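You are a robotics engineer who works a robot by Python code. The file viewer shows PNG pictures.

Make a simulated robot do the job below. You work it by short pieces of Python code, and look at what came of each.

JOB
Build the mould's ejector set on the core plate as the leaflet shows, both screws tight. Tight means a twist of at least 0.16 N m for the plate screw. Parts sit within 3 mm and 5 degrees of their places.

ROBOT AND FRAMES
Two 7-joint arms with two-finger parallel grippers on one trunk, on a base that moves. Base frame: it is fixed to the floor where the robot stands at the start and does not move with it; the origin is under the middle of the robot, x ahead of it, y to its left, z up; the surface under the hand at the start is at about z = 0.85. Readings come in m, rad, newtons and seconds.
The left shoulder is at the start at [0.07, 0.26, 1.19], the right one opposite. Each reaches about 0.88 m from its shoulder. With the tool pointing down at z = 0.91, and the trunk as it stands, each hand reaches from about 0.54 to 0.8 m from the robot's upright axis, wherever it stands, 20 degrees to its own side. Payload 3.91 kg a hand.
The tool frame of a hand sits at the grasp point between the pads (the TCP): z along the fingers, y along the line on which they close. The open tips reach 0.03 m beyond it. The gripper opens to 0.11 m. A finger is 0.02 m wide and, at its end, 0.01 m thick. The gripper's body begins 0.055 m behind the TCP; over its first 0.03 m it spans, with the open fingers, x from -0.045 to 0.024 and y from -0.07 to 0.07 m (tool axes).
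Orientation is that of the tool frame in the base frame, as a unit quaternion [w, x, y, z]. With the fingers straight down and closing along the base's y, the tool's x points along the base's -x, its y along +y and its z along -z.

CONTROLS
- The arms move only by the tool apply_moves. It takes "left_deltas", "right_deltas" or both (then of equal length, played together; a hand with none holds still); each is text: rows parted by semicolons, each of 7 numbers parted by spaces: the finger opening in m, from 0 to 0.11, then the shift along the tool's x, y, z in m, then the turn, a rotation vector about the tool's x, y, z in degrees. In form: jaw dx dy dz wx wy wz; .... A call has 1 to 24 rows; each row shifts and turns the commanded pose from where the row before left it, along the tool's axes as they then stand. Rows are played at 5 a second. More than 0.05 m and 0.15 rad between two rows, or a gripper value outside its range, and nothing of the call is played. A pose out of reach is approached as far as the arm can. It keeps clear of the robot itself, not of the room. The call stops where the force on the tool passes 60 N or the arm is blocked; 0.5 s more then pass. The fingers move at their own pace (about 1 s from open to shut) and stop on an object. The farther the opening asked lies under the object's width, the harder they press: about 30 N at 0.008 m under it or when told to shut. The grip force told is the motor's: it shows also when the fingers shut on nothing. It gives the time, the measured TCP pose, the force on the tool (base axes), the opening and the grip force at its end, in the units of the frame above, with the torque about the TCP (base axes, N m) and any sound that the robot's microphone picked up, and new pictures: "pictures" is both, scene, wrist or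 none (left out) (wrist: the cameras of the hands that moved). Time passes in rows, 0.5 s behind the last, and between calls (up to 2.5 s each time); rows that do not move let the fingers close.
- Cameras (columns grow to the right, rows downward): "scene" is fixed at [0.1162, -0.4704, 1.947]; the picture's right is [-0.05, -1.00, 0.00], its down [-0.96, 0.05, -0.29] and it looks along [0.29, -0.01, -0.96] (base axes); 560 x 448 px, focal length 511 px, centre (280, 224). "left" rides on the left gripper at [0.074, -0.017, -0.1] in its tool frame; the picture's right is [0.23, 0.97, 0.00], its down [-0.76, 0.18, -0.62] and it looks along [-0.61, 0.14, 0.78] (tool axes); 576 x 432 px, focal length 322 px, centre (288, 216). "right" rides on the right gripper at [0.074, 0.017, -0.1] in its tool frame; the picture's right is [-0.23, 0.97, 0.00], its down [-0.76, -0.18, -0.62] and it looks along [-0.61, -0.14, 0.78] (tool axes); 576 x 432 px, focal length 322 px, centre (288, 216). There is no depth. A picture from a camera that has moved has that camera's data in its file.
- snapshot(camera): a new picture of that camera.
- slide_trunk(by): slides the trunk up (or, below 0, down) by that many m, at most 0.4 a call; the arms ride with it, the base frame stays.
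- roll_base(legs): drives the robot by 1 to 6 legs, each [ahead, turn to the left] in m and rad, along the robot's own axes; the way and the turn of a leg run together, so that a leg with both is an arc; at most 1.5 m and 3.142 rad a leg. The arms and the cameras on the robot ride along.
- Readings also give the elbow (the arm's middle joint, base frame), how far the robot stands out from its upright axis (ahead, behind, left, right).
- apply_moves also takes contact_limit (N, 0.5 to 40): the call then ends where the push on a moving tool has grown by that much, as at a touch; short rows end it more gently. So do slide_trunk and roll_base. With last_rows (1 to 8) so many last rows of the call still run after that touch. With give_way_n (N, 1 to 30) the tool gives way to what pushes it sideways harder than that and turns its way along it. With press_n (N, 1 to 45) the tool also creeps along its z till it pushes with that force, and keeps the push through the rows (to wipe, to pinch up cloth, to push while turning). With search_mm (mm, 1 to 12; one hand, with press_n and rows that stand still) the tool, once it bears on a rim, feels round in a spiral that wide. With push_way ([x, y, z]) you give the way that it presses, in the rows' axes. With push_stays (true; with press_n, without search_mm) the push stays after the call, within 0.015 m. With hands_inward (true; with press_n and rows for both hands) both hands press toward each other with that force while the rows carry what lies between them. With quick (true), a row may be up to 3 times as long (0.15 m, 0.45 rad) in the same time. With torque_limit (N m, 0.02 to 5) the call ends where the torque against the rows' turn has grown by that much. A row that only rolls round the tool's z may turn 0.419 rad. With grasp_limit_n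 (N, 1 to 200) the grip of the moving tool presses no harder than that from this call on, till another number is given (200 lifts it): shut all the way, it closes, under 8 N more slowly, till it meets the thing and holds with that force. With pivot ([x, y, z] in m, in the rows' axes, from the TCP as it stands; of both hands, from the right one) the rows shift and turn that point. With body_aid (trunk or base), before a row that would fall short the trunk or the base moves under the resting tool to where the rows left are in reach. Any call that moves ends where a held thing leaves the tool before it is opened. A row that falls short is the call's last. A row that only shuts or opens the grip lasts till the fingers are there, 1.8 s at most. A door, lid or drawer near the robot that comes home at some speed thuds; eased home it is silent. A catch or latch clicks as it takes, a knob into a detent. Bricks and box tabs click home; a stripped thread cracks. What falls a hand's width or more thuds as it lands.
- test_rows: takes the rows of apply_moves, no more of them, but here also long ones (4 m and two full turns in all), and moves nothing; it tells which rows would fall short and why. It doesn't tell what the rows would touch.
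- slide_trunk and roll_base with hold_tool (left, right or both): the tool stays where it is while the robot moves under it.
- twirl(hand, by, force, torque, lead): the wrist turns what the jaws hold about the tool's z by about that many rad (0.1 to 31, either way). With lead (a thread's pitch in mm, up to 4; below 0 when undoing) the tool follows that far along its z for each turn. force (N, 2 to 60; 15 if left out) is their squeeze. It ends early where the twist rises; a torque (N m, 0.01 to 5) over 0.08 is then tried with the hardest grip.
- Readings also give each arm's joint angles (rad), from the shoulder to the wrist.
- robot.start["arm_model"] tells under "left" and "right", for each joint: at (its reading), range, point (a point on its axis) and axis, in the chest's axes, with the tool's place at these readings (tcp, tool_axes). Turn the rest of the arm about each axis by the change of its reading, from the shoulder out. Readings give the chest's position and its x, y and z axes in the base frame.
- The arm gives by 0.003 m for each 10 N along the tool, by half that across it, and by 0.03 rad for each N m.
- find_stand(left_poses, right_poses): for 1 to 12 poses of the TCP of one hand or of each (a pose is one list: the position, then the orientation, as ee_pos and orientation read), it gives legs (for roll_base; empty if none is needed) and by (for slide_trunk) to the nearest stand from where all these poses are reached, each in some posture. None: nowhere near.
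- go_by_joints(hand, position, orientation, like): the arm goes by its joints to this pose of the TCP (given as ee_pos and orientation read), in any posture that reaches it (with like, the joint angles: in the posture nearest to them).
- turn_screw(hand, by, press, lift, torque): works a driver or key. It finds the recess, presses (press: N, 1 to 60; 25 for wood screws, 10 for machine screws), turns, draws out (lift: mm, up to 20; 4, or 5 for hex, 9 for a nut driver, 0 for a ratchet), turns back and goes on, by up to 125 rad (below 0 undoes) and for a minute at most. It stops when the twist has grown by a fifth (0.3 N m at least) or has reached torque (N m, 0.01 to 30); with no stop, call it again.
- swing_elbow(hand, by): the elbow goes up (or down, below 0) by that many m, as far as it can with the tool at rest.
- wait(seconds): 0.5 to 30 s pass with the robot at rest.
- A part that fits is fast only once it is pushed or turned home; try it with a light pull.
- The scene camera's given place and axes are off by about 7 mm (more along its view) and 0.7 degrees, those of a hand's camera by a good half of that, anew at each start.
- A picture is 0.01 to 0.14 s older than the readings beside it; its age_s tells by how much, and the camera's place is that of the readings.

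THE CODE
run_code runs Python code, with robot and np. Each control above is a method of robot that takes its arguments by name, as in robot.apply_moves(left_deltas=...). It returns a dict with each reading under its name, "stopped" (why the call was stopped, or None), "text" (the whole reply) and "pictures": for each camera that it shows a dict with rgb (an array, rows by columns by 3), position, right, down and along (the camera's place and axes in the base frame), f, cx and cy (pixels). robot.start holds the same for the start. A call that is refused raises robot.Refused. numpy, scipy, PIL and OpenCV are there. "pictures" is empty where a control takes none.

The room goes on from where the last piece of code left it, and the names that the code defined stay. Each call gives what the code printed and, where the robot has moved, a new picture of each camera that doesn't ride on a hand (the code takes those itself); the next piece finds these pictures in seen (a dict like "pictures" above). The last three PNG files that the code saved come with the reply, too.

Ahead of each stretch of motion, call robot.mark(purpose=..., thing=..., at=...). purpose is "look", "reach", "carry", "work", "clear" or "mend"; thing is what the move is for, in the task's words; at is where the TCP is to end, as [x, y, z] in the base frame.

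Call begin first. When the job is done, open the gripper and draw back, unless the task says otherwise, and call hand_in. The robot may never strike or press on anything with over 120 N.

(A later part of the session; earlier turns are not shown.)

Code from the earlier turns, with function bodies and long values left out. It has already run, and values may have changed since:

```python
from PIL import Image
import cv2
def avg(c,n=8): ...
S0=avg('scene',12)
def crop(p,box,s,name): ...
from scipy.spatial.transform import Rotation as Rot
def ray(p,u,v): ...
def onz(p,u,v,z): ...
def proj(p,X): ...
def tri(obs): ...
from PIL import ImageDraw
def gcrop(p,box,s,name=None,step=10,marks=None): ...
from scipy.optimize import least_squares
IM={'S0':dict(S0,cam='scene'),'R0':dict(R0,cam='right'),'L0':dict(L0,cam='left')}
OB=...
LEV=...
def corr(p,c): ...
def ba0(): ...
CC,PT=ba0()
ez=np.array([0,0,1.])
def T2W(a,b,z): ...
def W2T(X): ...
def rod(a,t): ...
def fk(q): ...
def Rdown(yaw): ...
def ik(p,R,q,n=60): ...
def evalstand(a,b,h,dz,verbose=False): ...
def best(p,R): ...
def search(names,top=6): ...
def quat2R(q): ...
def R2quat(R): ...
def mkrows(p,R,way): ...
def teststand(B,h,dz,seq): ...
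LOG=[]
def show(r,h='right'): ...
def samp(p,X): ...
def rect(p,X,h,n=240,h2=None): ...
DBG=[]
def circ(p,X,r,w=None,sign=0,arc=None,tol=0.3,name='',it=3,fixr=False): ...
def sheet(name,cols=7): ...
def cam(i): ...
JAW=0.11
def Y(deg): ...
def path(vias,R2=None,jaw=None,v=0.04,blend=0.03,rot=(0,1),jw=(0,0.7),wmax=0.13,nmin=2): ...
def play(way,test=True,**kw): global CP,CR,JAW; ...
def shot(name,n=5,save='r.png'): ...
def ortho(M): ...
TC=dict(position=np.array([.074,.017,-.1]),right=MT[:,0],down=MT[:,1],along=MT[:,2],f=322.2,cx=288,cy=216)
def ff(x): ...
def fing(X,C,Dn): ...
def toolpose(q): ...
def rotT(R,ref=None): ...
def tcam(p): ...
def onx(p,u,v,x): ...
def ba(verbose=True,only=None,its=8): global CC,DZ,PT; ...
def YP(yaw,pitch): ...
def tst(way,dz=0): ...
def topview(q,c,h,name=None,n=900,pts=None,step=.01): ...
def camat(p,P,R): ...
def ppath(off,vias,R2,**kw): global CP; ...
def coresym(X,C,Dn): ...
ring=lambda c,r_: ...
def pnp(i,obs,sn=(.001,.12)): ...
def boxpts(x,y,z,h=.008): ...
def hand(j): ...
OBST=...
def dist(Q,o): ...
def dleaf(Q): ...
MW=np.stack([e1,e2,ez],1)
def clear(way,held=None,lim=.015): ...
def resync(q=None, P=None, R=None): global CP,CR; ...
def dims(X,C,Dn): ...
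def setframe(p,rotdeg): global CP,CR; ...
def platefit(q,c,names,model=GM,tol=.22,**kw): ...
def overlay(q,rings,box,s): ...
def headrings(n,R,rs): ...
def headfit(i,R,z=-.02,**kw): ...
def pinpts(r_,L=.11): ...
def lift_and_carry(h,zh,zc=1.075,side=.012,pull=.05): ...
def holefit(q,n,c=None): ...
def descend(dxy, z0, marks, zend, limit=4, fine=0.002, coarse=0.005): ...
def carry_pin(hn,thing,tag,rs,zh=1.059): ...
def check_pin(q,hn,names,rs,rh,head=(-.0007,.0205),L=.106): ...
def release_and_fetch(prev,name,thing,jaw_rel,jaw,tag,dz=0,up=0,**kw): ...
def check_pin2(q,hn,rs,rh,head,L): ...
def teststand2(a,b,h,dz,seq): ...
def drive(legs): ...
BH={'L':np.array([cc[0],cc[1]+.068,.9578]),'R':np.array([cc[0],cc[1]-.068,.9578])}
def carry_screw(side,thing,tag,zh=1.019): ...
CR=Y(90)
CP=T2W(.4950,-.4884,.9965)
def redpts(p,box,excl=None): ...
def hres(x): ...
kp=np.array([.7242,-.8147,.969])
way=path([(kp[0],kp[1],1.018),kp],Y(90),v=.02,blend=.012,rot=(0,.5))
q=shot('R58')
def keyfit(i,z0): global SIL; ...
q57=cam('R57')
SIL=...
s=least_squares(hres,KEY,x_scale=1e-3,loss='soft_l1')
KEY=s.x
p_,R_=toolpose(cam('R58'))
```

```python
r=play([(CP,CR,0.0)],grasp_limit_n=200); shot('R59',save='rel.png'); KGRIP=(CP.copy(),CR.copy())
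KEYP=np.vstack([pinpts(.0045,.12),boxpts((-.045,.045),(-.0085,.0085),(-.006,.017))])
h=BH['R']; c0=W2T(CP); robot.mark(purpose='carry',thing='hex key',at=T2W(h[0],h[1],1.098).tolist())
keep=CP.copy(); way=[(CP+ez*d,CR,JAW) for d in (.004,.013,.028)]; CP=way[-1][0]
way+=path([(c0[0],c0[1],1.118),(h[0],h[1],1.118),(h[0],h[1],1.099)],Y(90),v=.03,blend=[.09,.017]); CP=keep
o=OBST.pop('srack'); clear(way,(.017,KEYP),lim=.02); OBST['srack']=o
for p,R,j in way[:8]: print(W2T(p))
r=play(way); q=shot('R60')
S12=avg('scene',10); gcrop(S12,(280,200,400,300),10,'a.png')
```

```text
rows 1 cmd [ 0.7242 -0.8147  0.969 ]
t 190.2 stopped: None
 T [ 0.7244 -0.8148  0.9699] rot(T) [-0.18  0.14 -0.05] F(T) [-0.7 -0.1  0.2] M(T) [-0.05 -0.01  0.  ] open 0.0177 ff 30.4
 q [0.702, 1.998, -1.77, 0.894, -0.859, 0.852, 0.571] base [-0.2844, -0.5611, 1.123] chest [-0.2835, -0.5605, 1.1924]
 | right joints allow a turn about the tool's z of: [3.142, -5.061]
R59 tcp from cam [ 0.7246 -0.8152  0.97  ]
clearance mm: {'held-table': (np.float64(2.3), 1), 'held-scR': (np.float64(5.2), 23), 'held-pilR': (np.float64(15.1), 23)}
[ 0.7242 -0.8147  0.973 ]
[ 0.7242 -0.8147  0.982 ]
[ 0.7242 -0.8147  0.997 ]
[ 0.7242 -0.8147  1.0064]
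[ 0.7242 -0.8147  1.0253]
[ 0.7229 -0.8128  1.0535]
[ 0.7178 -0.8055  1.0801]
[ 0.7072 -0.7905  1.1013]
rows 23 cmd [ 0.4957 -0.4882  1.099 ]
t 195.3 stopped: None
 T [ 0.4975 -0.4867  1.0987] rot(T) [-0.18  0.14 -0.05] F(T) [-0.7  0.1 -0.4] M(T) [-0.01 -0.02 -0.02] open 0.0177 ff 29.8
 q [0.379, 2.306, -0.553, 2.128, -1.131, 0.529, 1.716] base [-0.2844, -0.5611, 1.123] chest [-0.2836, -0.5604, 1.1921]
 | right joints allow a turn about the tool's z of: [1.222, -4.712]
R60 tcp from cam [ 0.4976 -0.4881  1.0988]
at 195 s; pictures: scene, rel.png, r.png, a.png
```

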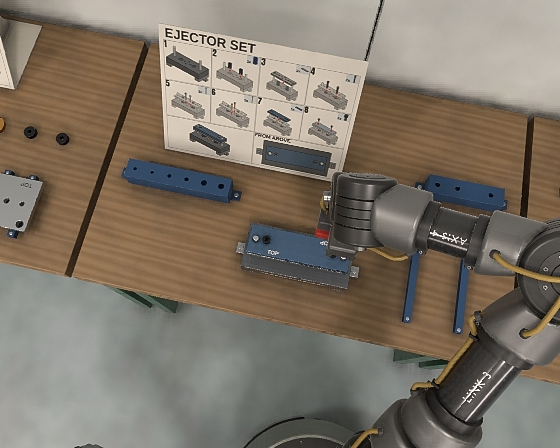

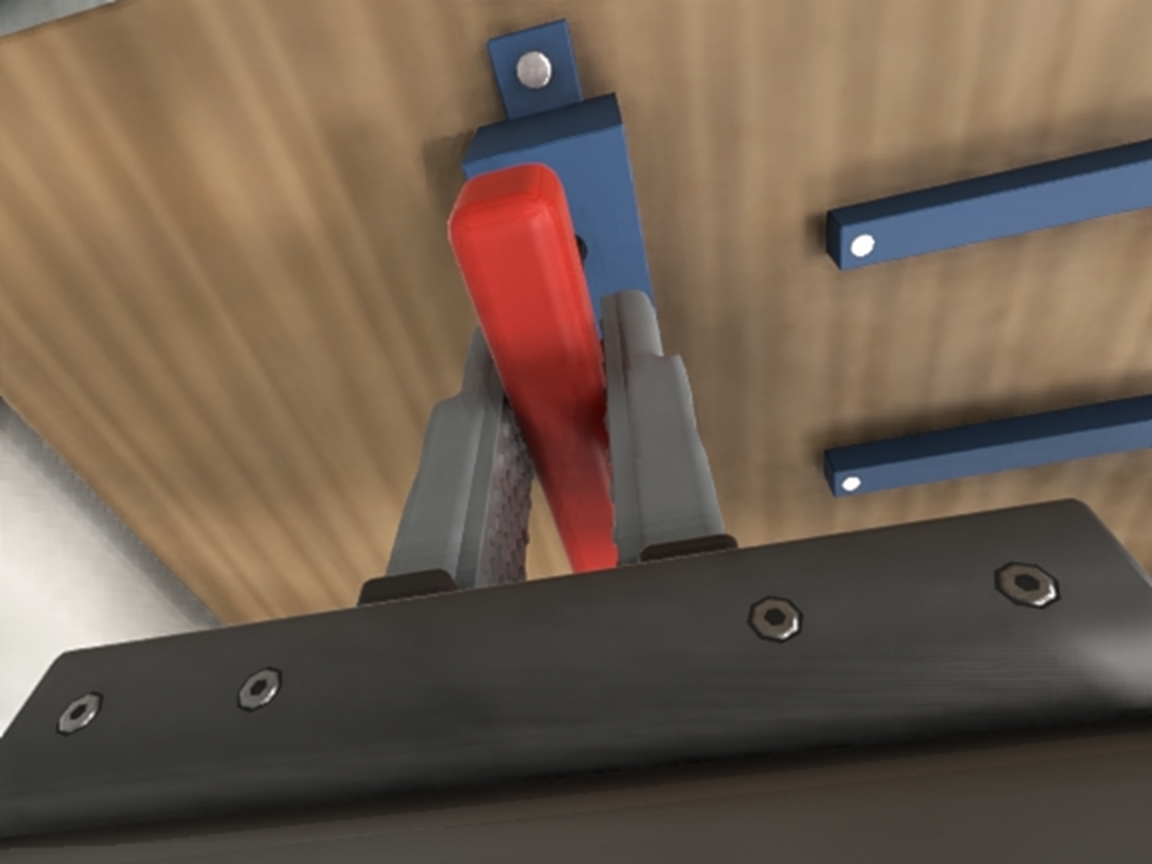

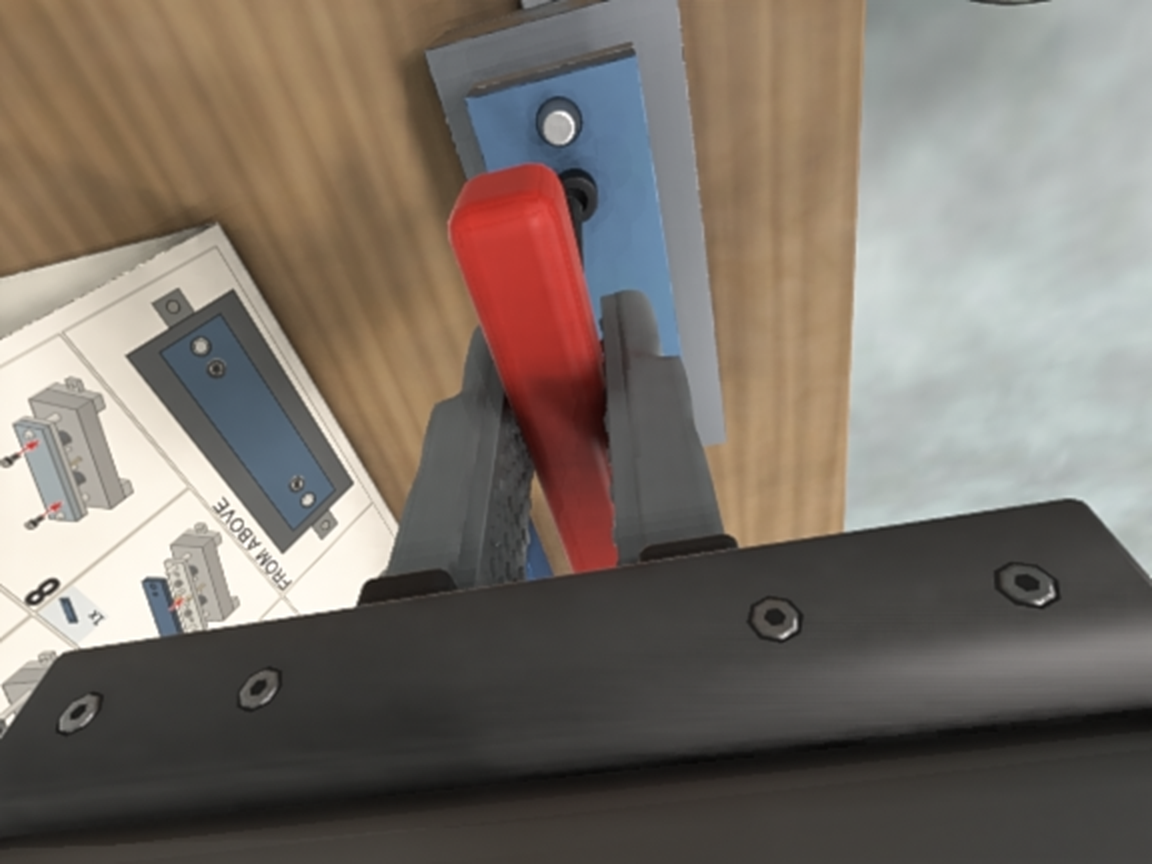

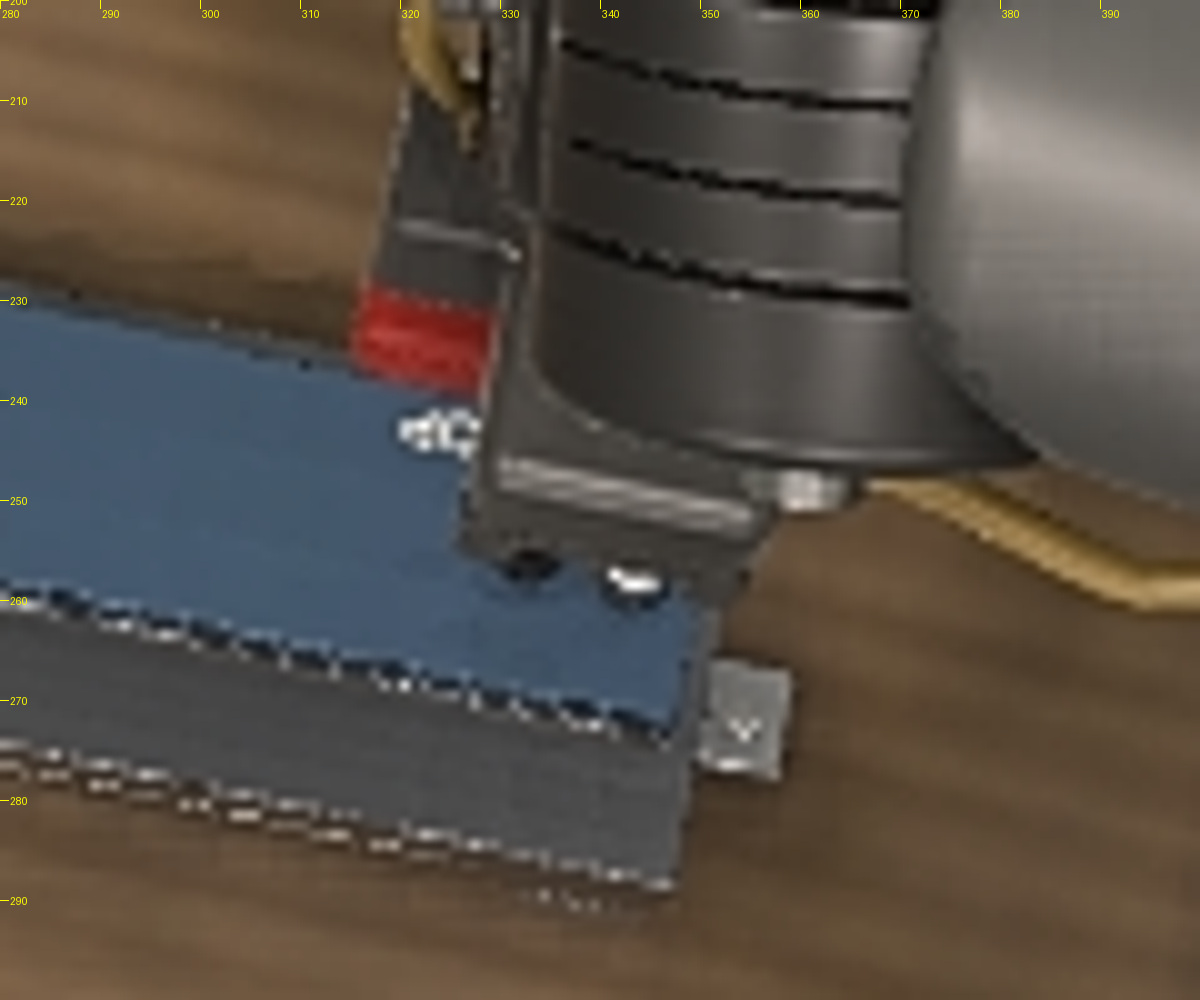

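```python
X,r_,uvp=circ(q,PT['pilR'],.0051,name='pil',tol=.3,sign=-1); print(W2T(X-PT['pilR'])*1e3,r_*2e3); DBG.clear()
qq=pnp('R60',[('pilR',uvp),('c_FR',(212.8,25.5)),('c_NL',(362.3,221.7))])
p_,R_=toolpose(qq); print(W2T(p_),rotT(R_))
Xs,r_,_=circ(qq,T2W(*BH['R'][:2],.9755),.0078,arc=(150,290),sign=1,tol=.2); print('screw',W2T(Xs),r_*2e3); DBG.clear()
g=dict(qq); g['rgb']=(255*(qq['rgb']/255.)**.5).astype(np.uint8)
im=Image.new('RGB',(1800,900)); im.paste(gcrop(g,(270,80,315,125),20),(0,0))
im.paste(overlay(g,[(p_+R_@[0,0,L],.0044,c) for L,c in [(.116,'red'),(.09,'lime')]]+[(Xs,.008,'cyan')],(270,80,315,125),20),(900,0)); im.save('b.png')
print('screw - nominal tip',W2T(Xs-(p_+R_@[0,0,.116]))*1e3)
```

```text
[0.0538 0.2245 0.    ] 10.341764609396247
pnp res 0.51 d [ 0.   0.3 -0.8]
[ 0.4973 -0.4884  1.0995] [-0.24  0.13  0.19]
screw [ 0.4951 -0.4874  0.9755] 14.783703099415453
screw - nominal tip [-1.9618  1.4852 -8.0419]
at 195 s; pictures: b.png
```

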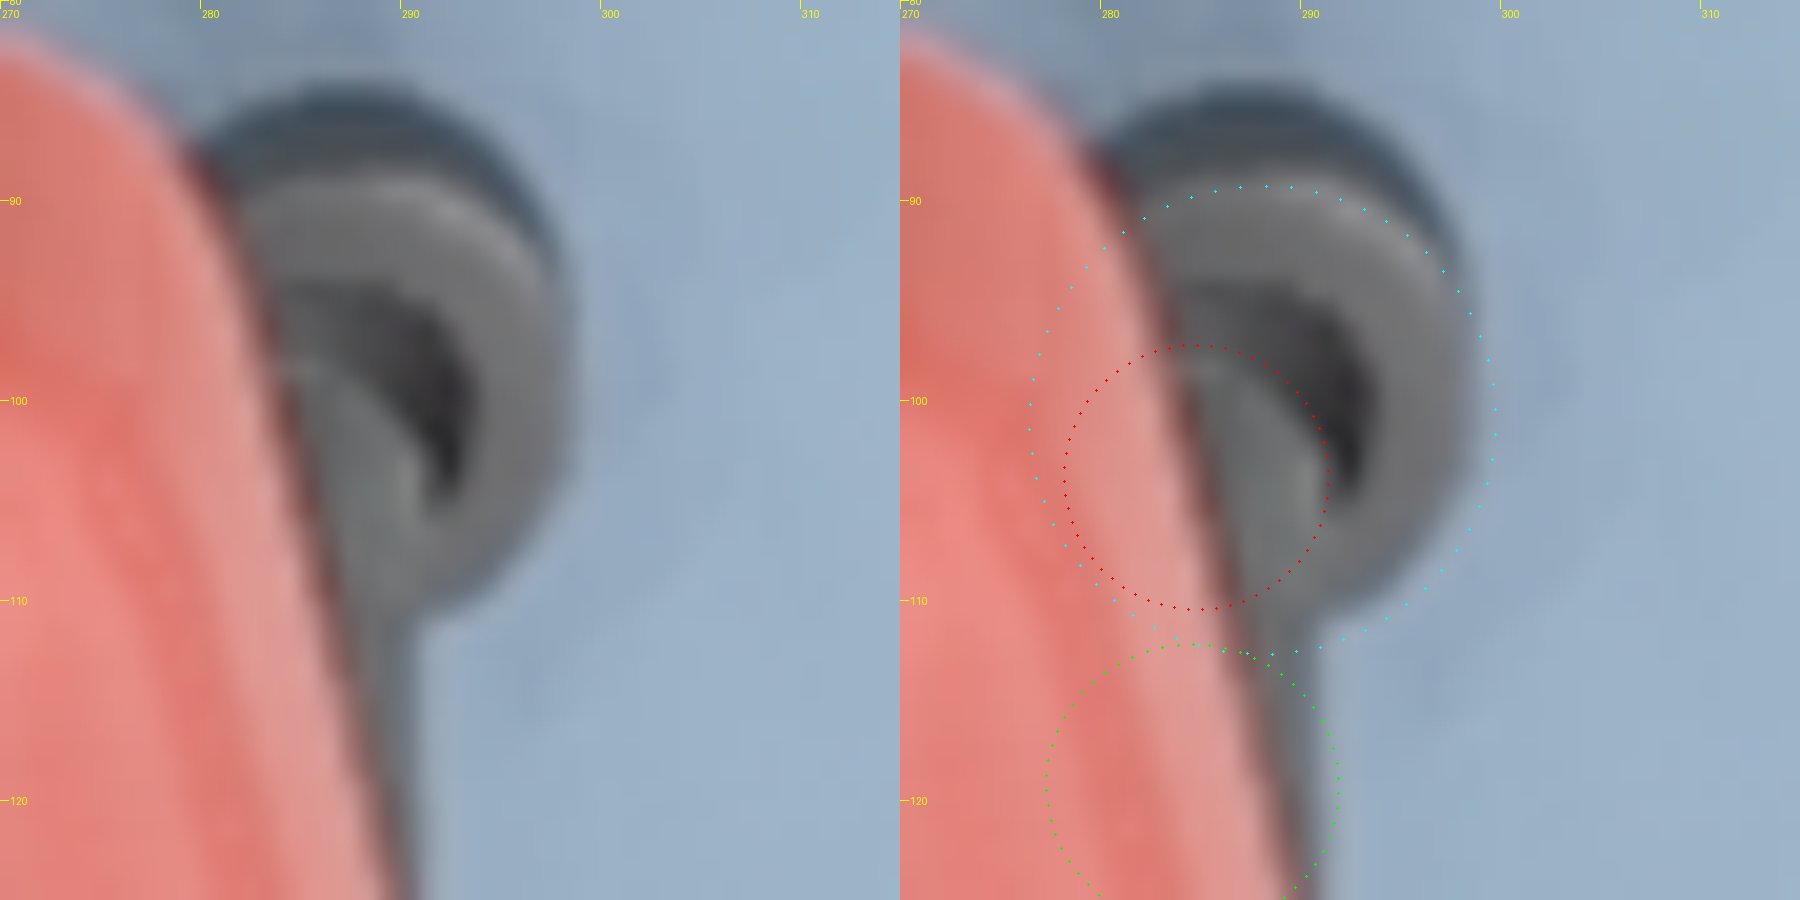

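```python
c0=W2T(CP)
robot.mark(purpose='work',thing='right plate screw',at=T2W(*BH['R'][:2],1.079).tolist())
r=play(path([c0+[-.0013,.0009,-.003]],v=.003))
r=robot.turn_screw(hand='right',by=45,press=10,lift=5,torque=0.3); show(r)
q=shot('R61')
```

```text
rows 2 cmd [ 0.4944 -0.4873  1.096 ]
t 196.0 stopped: None
 T [ 0.4964 -0.4853  1.0958] rot(T) [-0.18  0.14 -0.05] F(T) [-0.6 -0.3 -0.7] M(T) [0. 0. 0.] open 0.0177 ff 29.8
 q [0.377, 2.299, -0.552, 2.135, -1.129, 0.52, 1.726] base [-0.2844, -0.5611, 1.125] chest [-0.2835, -0.5603, 1.192]
 | right joints allow a turn about the tool's z of: [1.222, -4.712]
t 258.7 stopped: the bit has found no recess
 T [ 0.4983 -0.4858  1.0925] rot(T) [  0.14  -0.28 120.88] F(T) [ 0.6  0.6 -1.7] M(T) [ 0.02  0.01 -0.01] open 0.0177 ff 30.1
 q [0.389, 2.281, -0.559, 2.131, -1.138, 0.506, -0.389] base [-0.2844, -0.5611, 1.123] chest [-0.2815, -0.5598, 1.1941]
 | turned: 0.0
 | stopped: the bit has found no recess
R61 tcp from cam [ 0.4975 -0.4862  1.0928]
at 259 s; pictures: scene, r.png
```

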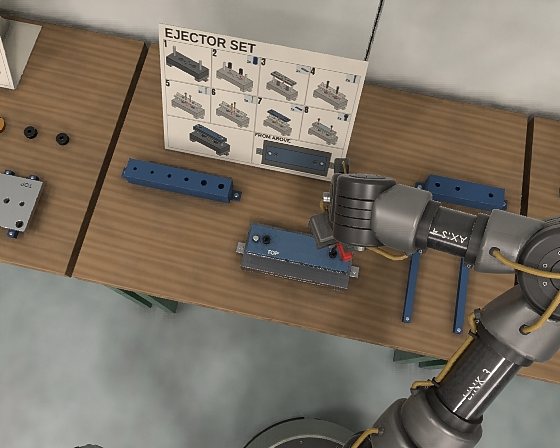

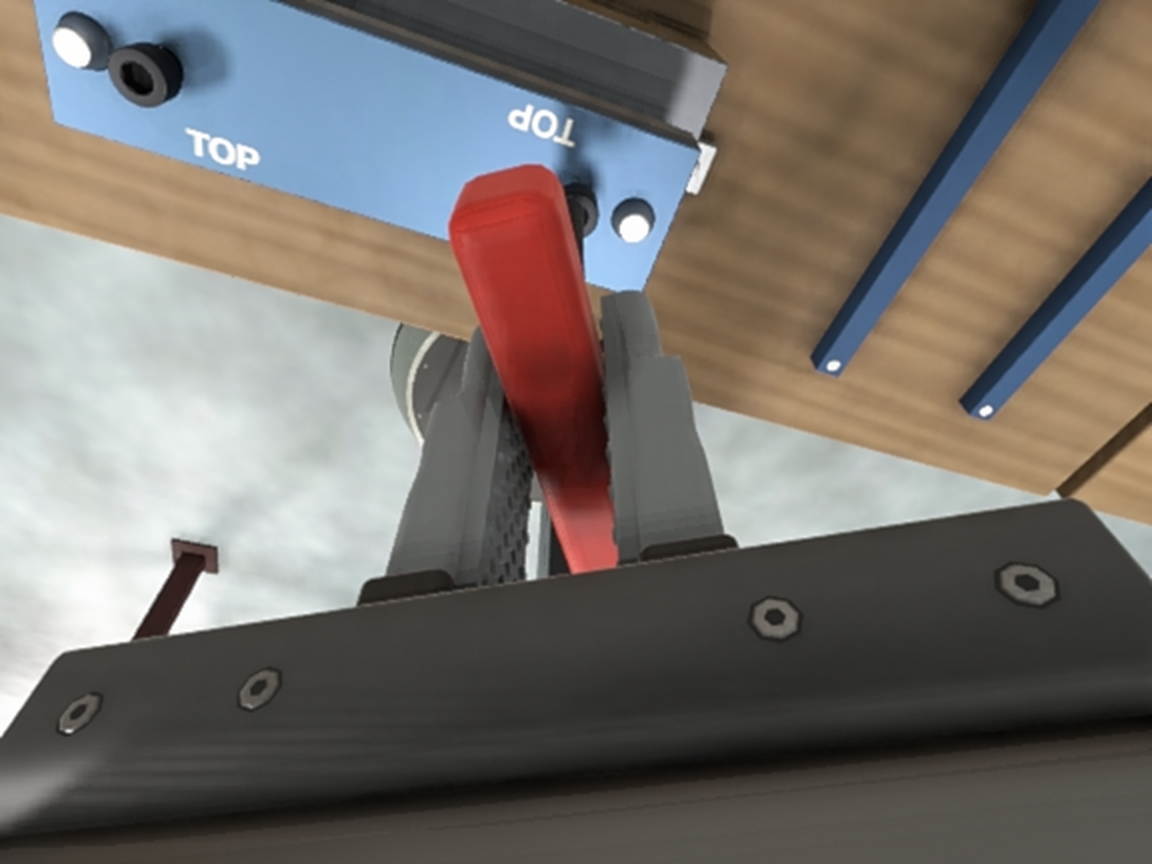

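```python
print(sorted(IM.keys()))
p=IM['R61']; q=corr(p,CC['right'])
Image.fromarray(p['rgb']).resize((1152,864),Image.LANCZOS).save('r.png')
gcrop(p,(245,60,345,150),9,'a.png')
print(W2T(toolpose(q)[0]), rotT(toolpose(q)[1],Y(210.9)))
```

```text
['L0', 'R0', 'R1', 'R10', 'R11', 'R12', 'R13', 'R14', 'R15', 'R16', 'R17', 'R18', 'R19', 'R2', 'R20', 'R21', 'R22', 'R23', 'R24', 'R24rel', 'R25', 'R26', 'R27', 'R28', 'R28rel', 'R29', 'R3', 'R30', 'R31', 'R31rel', 'R32', 'R33', 'R34', 'R34rel', 'R35', 'R36', 'R37', 'R37rel', 'R38', 'R39', 'R4', 'R40', 'R41', 'R42', 'R43', 'R44', 'R45', 'R46', 'R47', 'R48', 'R49', 'R5', 'R50', 'R51', 'R52', 'R53', 'R54', 'R55', 'R56', 'R57', 'R58', 'R59', 'R6', 'R60', 'R61', 'R7', 'R8', 'R9', 'S0', 'S10', 'S2', 'S3', 'S7', 'S9']
[ 0.4974 -0.4865  1.0929] [0.22 0.09 0.15]
at 259 s; pictures: r.png, a.png
```

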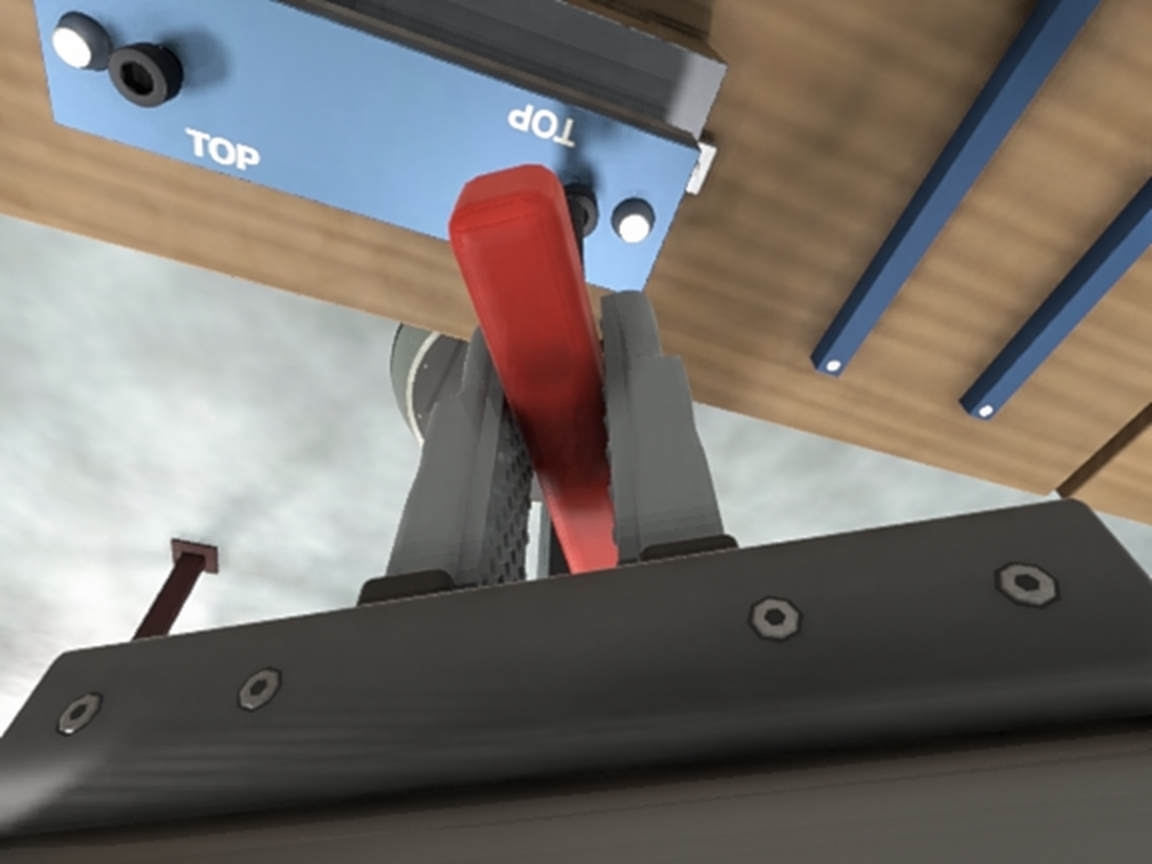

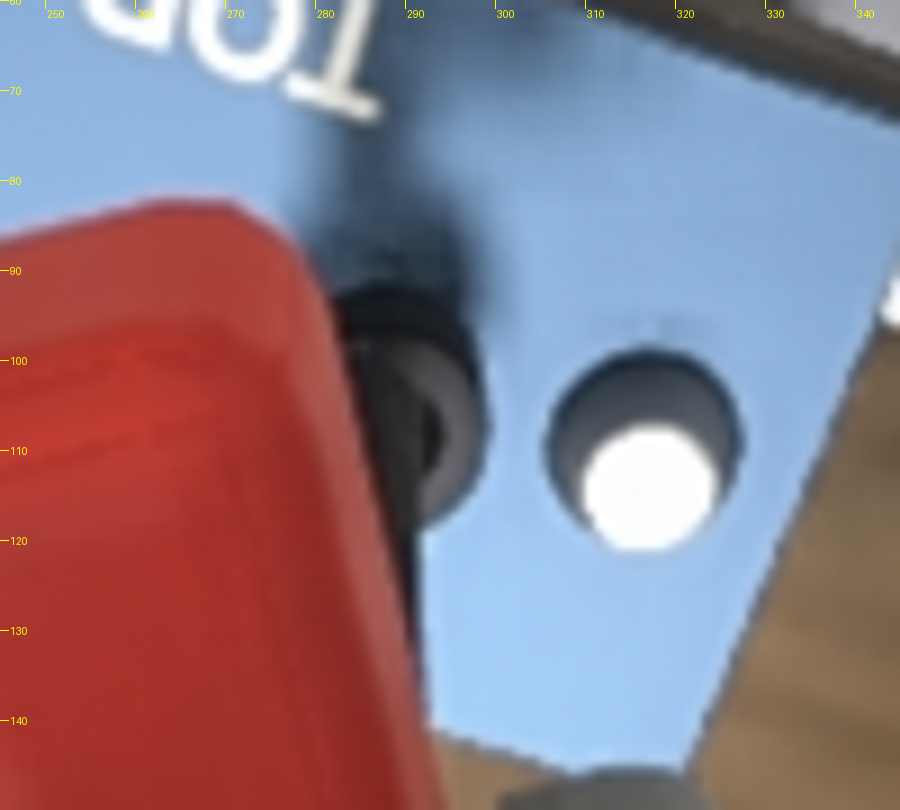

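```python
p=avg('right',16); IM['R62']=dict(p,cam='right',CP=CP.copy(),CR=CR.copy(),rd=LOG[-1]); q=corr(p,CC['right'])
print({k:np.round(W2T(PT[k]),4) for k in ['pilL','pilR','c_FR','c_NR','c_NL','c_FL']})
print(proj(q,PT['pilL']),proj(q,PT['pilR']),[ (k,proj(q,PT[k])) for k in ['c_FR','c_NR','c_NL','c_FL']])
XL,rL,uL=circ(q,onz(q,36,23,0.9682),0.0052,sign=-1,name='pilL')
XR,rR,uR=circ(q,onz(q,317,114,0.9682),0.0052,sign=-1,name='pilR')
print(W2T(XL),rL,uL,W2T(XR),rR,uR)
sheet('c.png')
def gam(p,g=0.5):
    return dict(p,rgb=(255*(p['rgb']/255.)**g).clip(0,255).astype(np.uint8))
def stretch(p,hi=90):
    return dict(p,rgb=(255*(p['rgb']/hi).clip(0,1)).astype(np.uint8))
gcrop(stretch(p,100),(270,85,310,135),18,'a.png',step=5)
gcrop(stretch(p,100),(50,15,100,60),18,'b.png',step=5)
```

```text
{'pilL': array([ 0.4958, -0.33  ,  0.9682]), 'pilR': array([ 0.4956, -0.51  ,  0.9682]), 'c_FR': array([ 0.5452, -0.535 ,  0.9042]), 'c_NR': array([ 0.446 , -0.5344,  0.9041]), 'c_NL': array([ 0.446 , -0.3051,  0.9041]), 'c_FL': array([ 0.5455, -0.3055,  0.9042])}
[34.103  20.5681] [316.6946 112.048 ] [('c_FR', array([363.9049,  31.3625])), ('c_NR', array([317.2699, 142.4901])), ('c_NL', array([58.4116, 64.1287])), ('c_FL', array([ 40.439 , -93.9643]))]
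[ 0.4941 -0.3307  0.9682] 0.005028946167532613 (np.float64(35.8690526371023), np.float64(24.0882935495641)) [ 0.4941 -0.5108  0.9682] 0.005039115673857048 (np.float64(317.0577572713529), np.float64(114.37936444791445))
at 259 s; pictures: c.png, a.png, b.png
```

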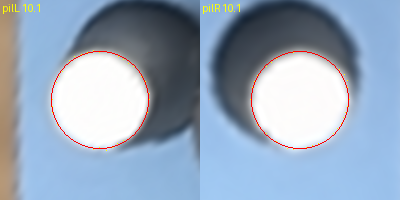

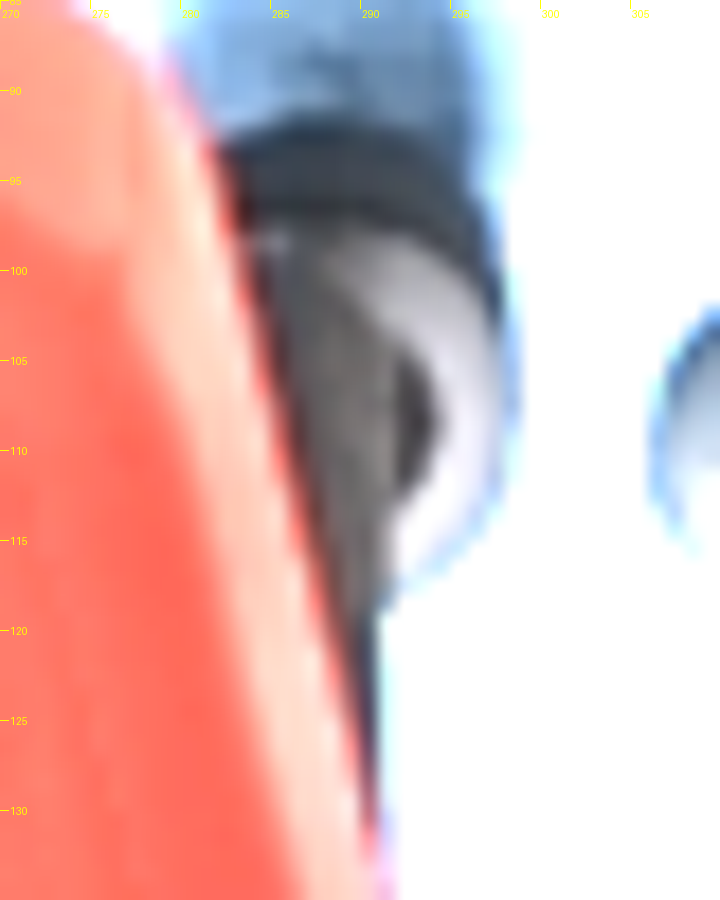

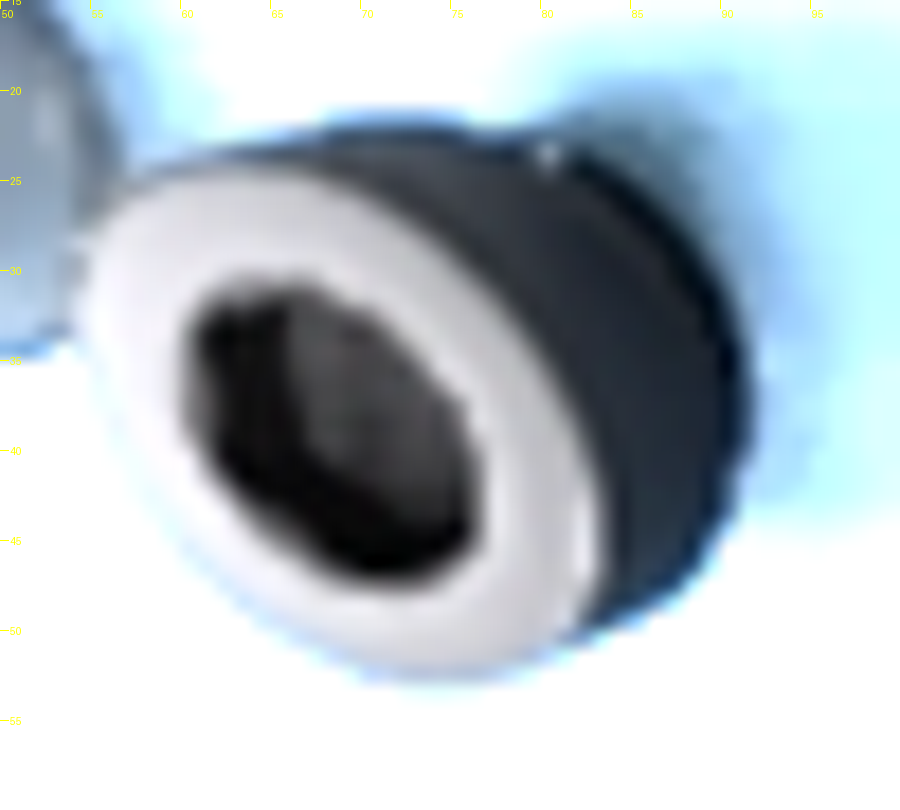

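```python
ims=[]
for n in ['R57','R58','R59','R60','R62']:
    pp=IM[n]; print(n,W2T(pp['rd']['right_ee_pos']),pp['rd']['time'],pp['rd']['right_opening'])
    ims.append(gcrop(stretch(pp,160),(272,88,304,136),10,step=5))
W=Image.new('RGB',(320*5,480))
for i,t in enumerate(ims): W.paste(t,(320*i,0))
W.save('a.png')
Image.fromarray(IM['R60']['rgb']).resize((1152,864),Image.LANCZOS).save('r.png')
```

```text
R57 [ 0.6965 -0.8114  1.0227] 187.6 0.0355
R58 [ 0.7241 -0.8148  0.9703] 189.5 0.0355
R59 [ 0.7244 -0.8148  0.9699] 190.2 0.0177
R60 [ 0.4975 -0.4867  1.0987] 195.3 0.0177
R62 [ 0.4983 -0.4858  1.0925] 258.7 0.0177
at 259 s; pictures: a.png, r.png
```

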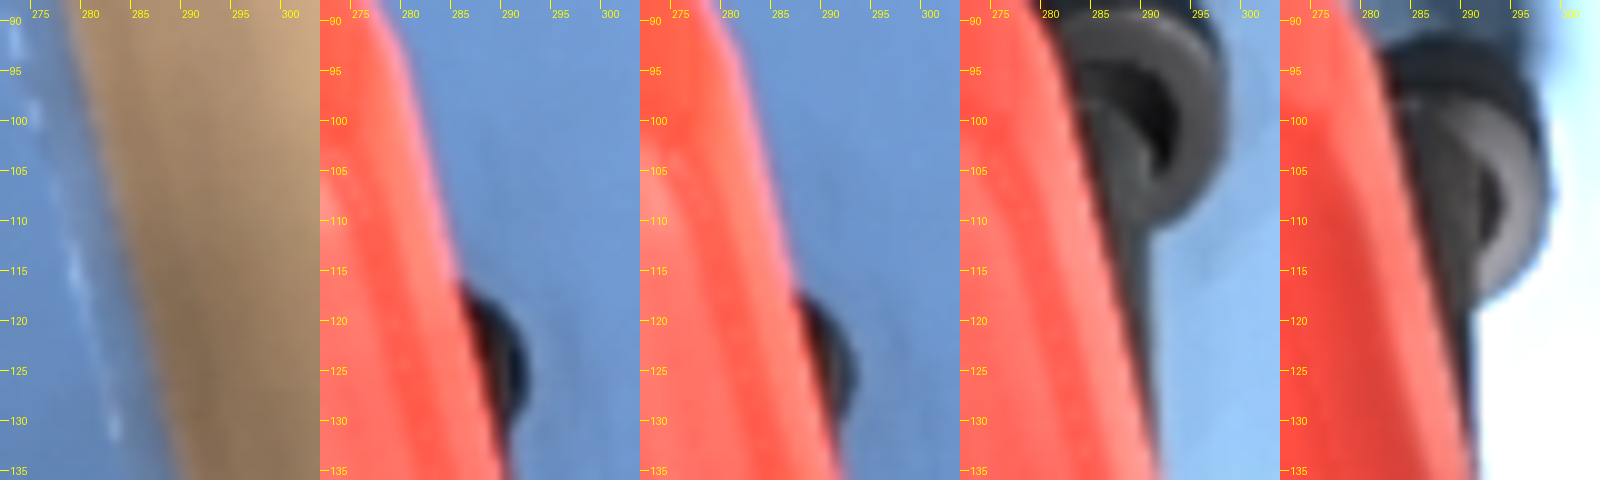

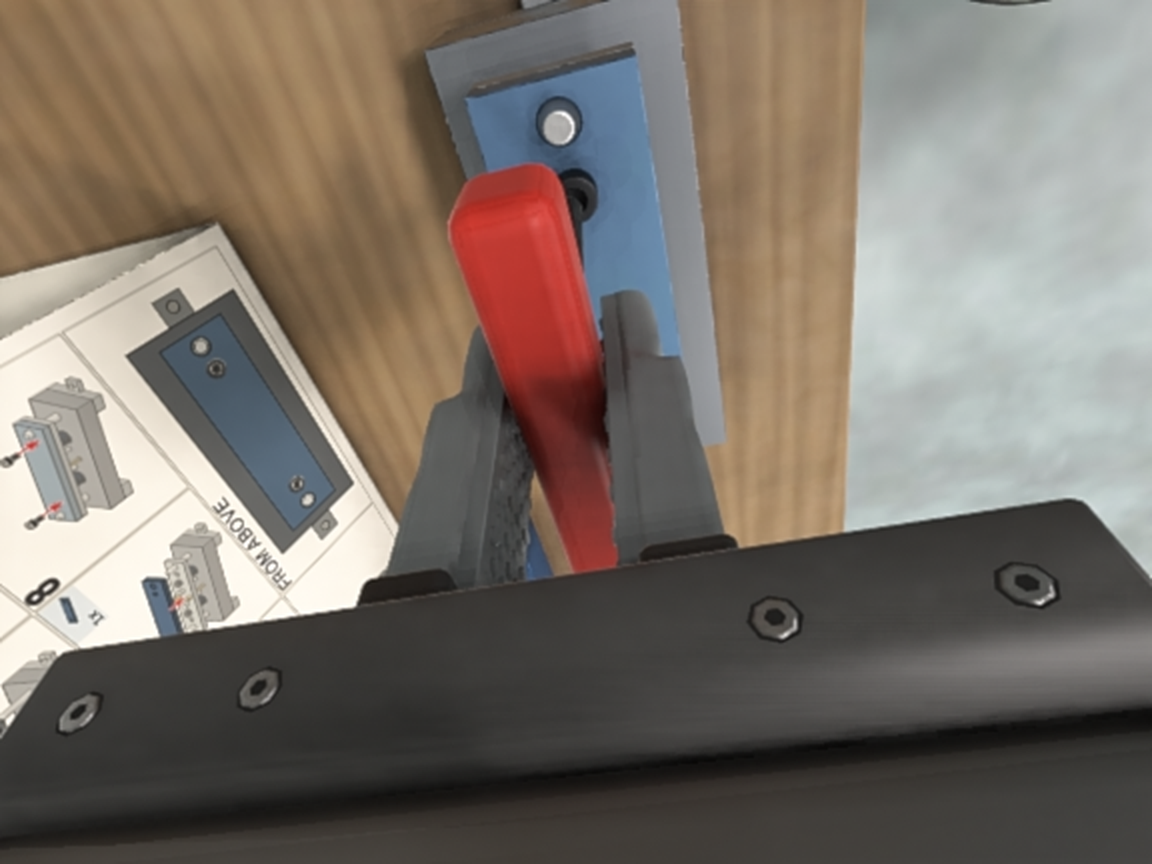

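```python
tc=corr(TC,CC['right'])
def hexpts(x,y,z,phi,af=.008):
    th=np.radians(phi+60*np.arange(7)); r=af/2/np.cos(np.pi/6)
    return np.stack([x+r*np.cos(th),y+r*np.sin(th),np.full(7,z)],1)
def drawhex(pp,x,y,z,phi,box=(276,92,300,130),s=20,hi=110):
    im=gcrop(stretch(pp,hi),box,s,step=5); d=ImageDraw.Draw(im)
    H=hexpts(x,y,z,phi); H2=H-[0,0,.04]
    u=(proj(tc,H)-box[:2])*s; u2=(proj(tc,H2)-box[:2])*s
    d.line([tuple(a) for a in u],fill='lime')
    for a,b in zip(u,u2): d.line([tuple(a),tuple(b)],fill='lime')
    return im
print(proj(tc,np.array([0,0,.116])))
W=Image.new('RGB',(480*4,760))
for i,(n,ph) in enumerate([('R60',0),('R60',30),('R62',0),('R62',30)]): W.paste(drawhex(IM[n],0,0,.116,ph),(480*i,0))
W.save('a.png')
gcrop(IM['R62'],(335,15,375,100),10,'b.png',step=5,marks=[proj(corr(IM['R62'],CC['right']),PT['c_FR'])])
```

```text
[284.8291 103.9591]
at 259 s; pictures: a.png, b.png
```

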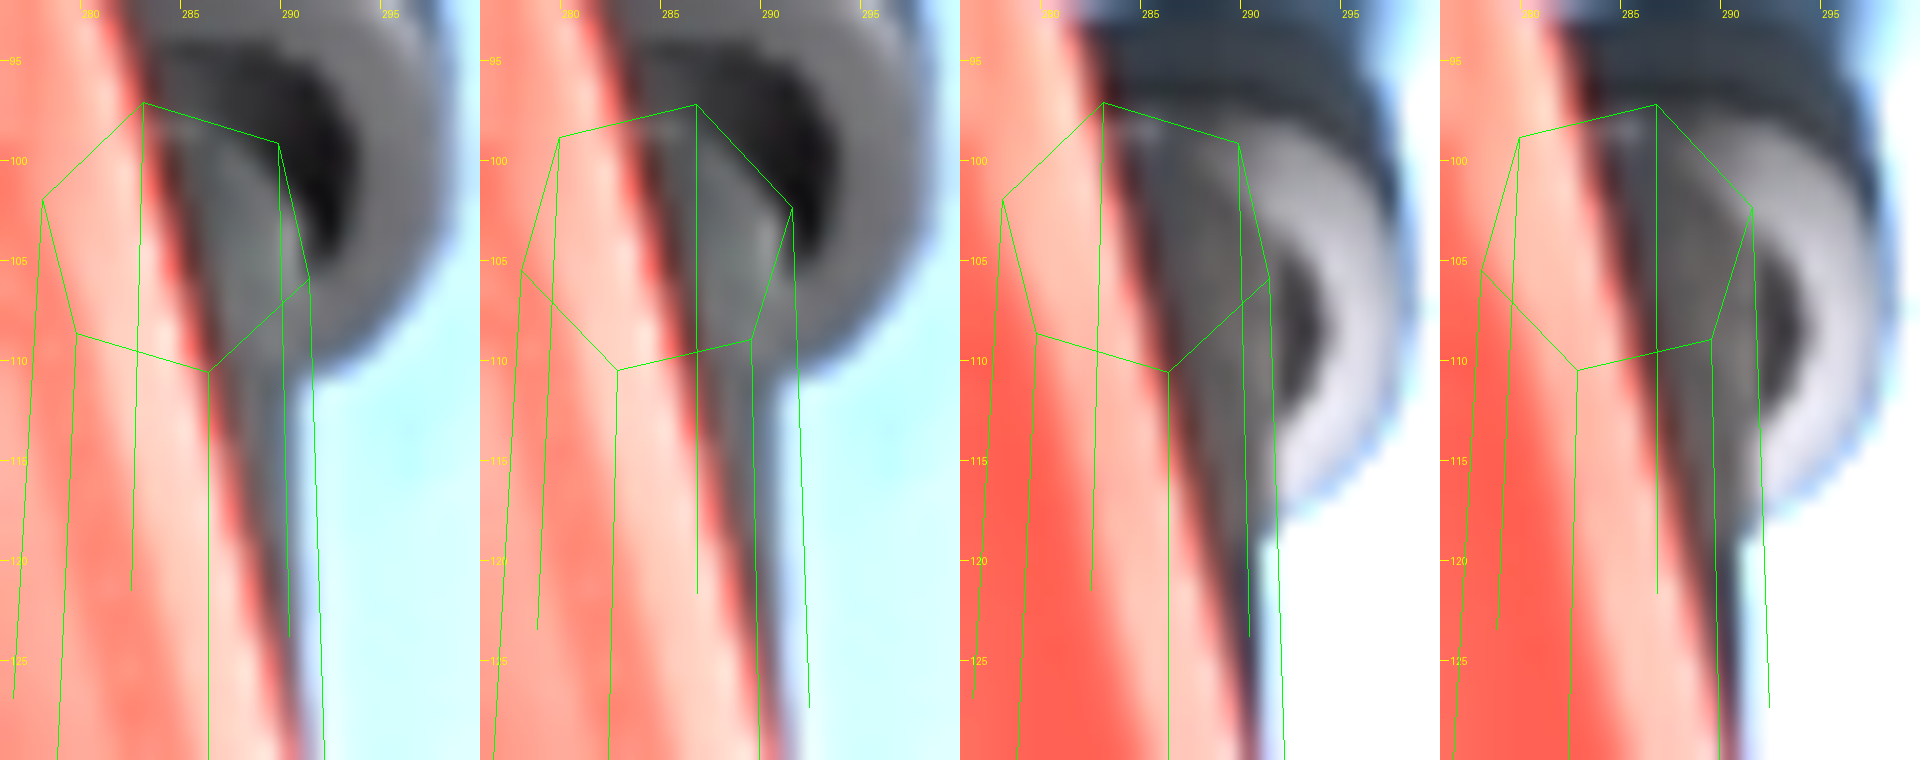

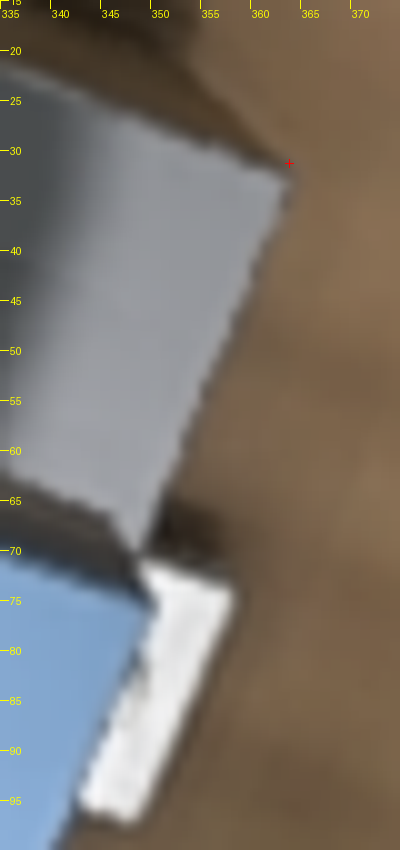

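```python
q=pnp('R62',[('pilL',uL),('pilR',uR),('c_FR',(364.4,32.9))])
tp,Rw=toolpose(q); print('TCP true',W2T(tp),rotT(Rw,Y(210.9)),'tip',W2T(tp+Rw@np.array([0,0,.116])))
pp=IM['R62']; qs=dict(q,rgb=stretch(pp,130)['rgb'])
for zt in (.9755,):
    X,r,u=circ(q,T2W(*BH['L'],zt) if len(BH['L'])==2 else BH['L'],.008,sign=0,tol=.2,name='headL'); print('L',W2T(X),r)
    X,r,u=circ(q,T2W(.4957,-.4882,zt),.008,sign=0,tol=.2,arc=(180,370),name='headR'); print('R',W2T(X),r)
sheet('c.png')
a=topview(qs,(.4957,-.4882,.9755),.014,n=700,step=.002,pts=[(.4957,-.4882),tuple(W2T(tp+Rw@np.array([0,0,.116]))[:2])])
b=topview(qs,(.4957,-.3522,.9755),.014,n=700,step=.002,pts=[(.4957,-.3522)])
W=Image.new('RGB',(1400,700)); W.paste(b,(0,0)); W.paste(a,(700,0)); W.save('a.png')
```

```text
pnp res 0.39 d [-0.1 -1.3 -0.6]
TCP true [ 0.4985 -0.4858  1.0926] [0.26 0.1  0.02] tip [ 0.4983 -0.4853  0.9766]
L [ 0.5691 -0.2144  0.9578] 0.007525444936310295
R [ 0.4956 -0.4884  0.9755] 0.007591154397417387
at 259 s; pictures: c.png, a.png
```

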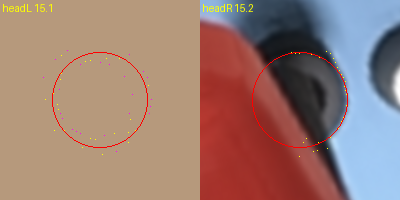

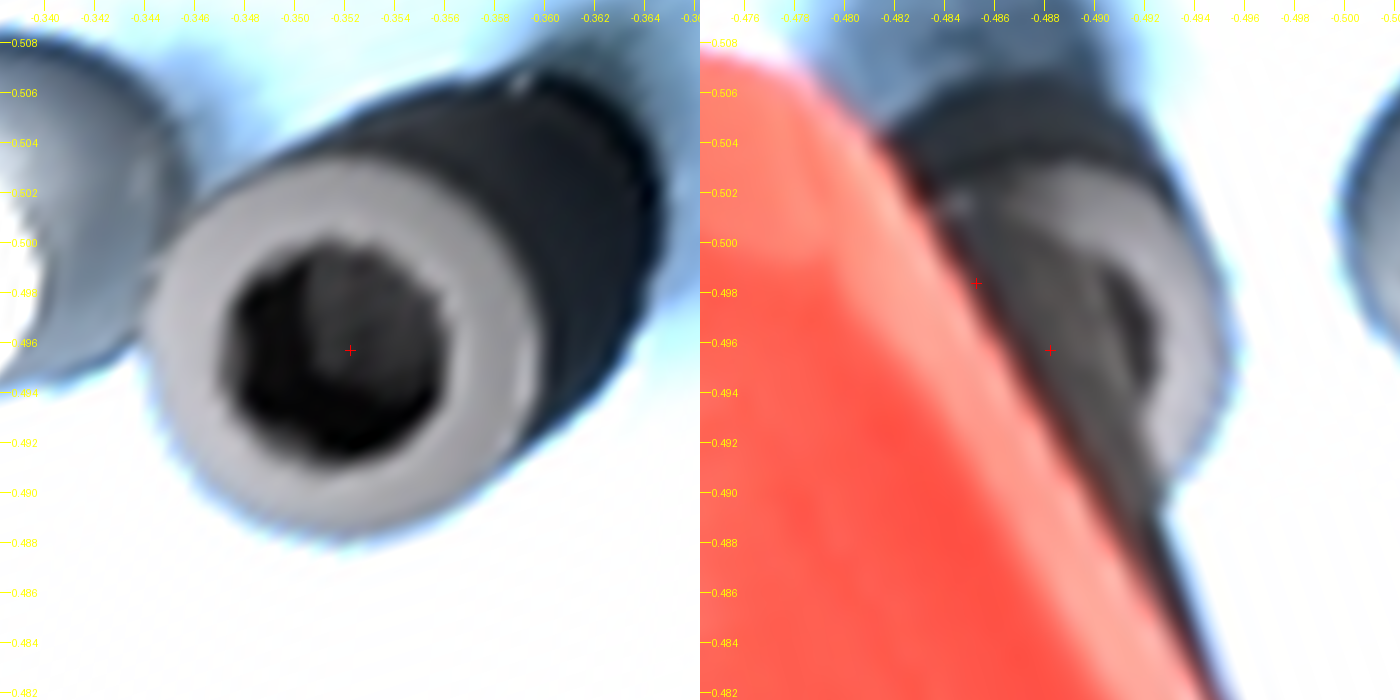

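```python
for L in LOG[-5:]:
    print(L['time'],W2T(L['right_ee_pos']),L['right_force'],L.get('right_mean force'),L.get('stopped'))
r=robot.wait(seconds=1.0); show(r); print(r['right_mean force'])
print(proj(tc,np.array([0,0,.082])))
# R60 check
q0=corr(IM['R60'],CC['right'])
XR0,rR0,uR0=circ(q0,onz(q0,280,63,0.9682),0.005,sign=-1,name='pilR'); print('pilR in R60',W2T(XR0),rR0,'tool',W2T(toolpose(q0)[0]),rotT(toolpose(q0)[1],Y(90)))
tp0,Rw0=toolpose(q0); print('tip R60',W2T(tp0+Rw0@np.array([0,0,.116])-(XR0-PT['pilR'])))
DBG.clear()
```

```text
189.5 [ 0.7241 -0.8148  0.9703] [0.2, 0.5, 0.3] None None
190.2 [ 0.7244 -0.8148  0.9699] [-0.7, 0.1, 0.2] [0.04, 0.17, 0.09] None
195.3 [ 0.4975 -0.4867  1.0987] [-0.6, 0.3, -0.4] None None
196.0 [ 0.4964 -0.4853  1.0958] [-0.6, -0.1, -0.7] None None
258.7 [ 0.4983 -0.4858  1.0925] [0.7, 0.4, -1.7] [0.14, -0.27, 2.1] the bit has found no recess
t 259.7 stopped: None
 T [ 0.4983 -0.4858  1.0924] rot(T) [  0.14  -0.28 120.88] F(T) [-0.4 -0.7 -1.1] M(T) [ 0.01 -0.02  0.  ] open 0.0177 ff 29.6
 q [0.391, 2.281, -0.56, 2.131, -1.136, 0.506, -0.389] base [-0.2844, -0.5611, 1.123] chest [-0.2815, -0.5599, 1.1941]
[-0.19, 0.0, -1.01]
[284.5759 124.8402]
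pilR in R60 [ 0.4956 -0.5098  0.9682] 0.005173577608624414 tool [ 0.4975 -0.4881  1.0988] [-0.17  0.18 -0.03]
tip R60 [ 0.4971 -0.4886  0.9828]
at 260 s; pictures: scene
```

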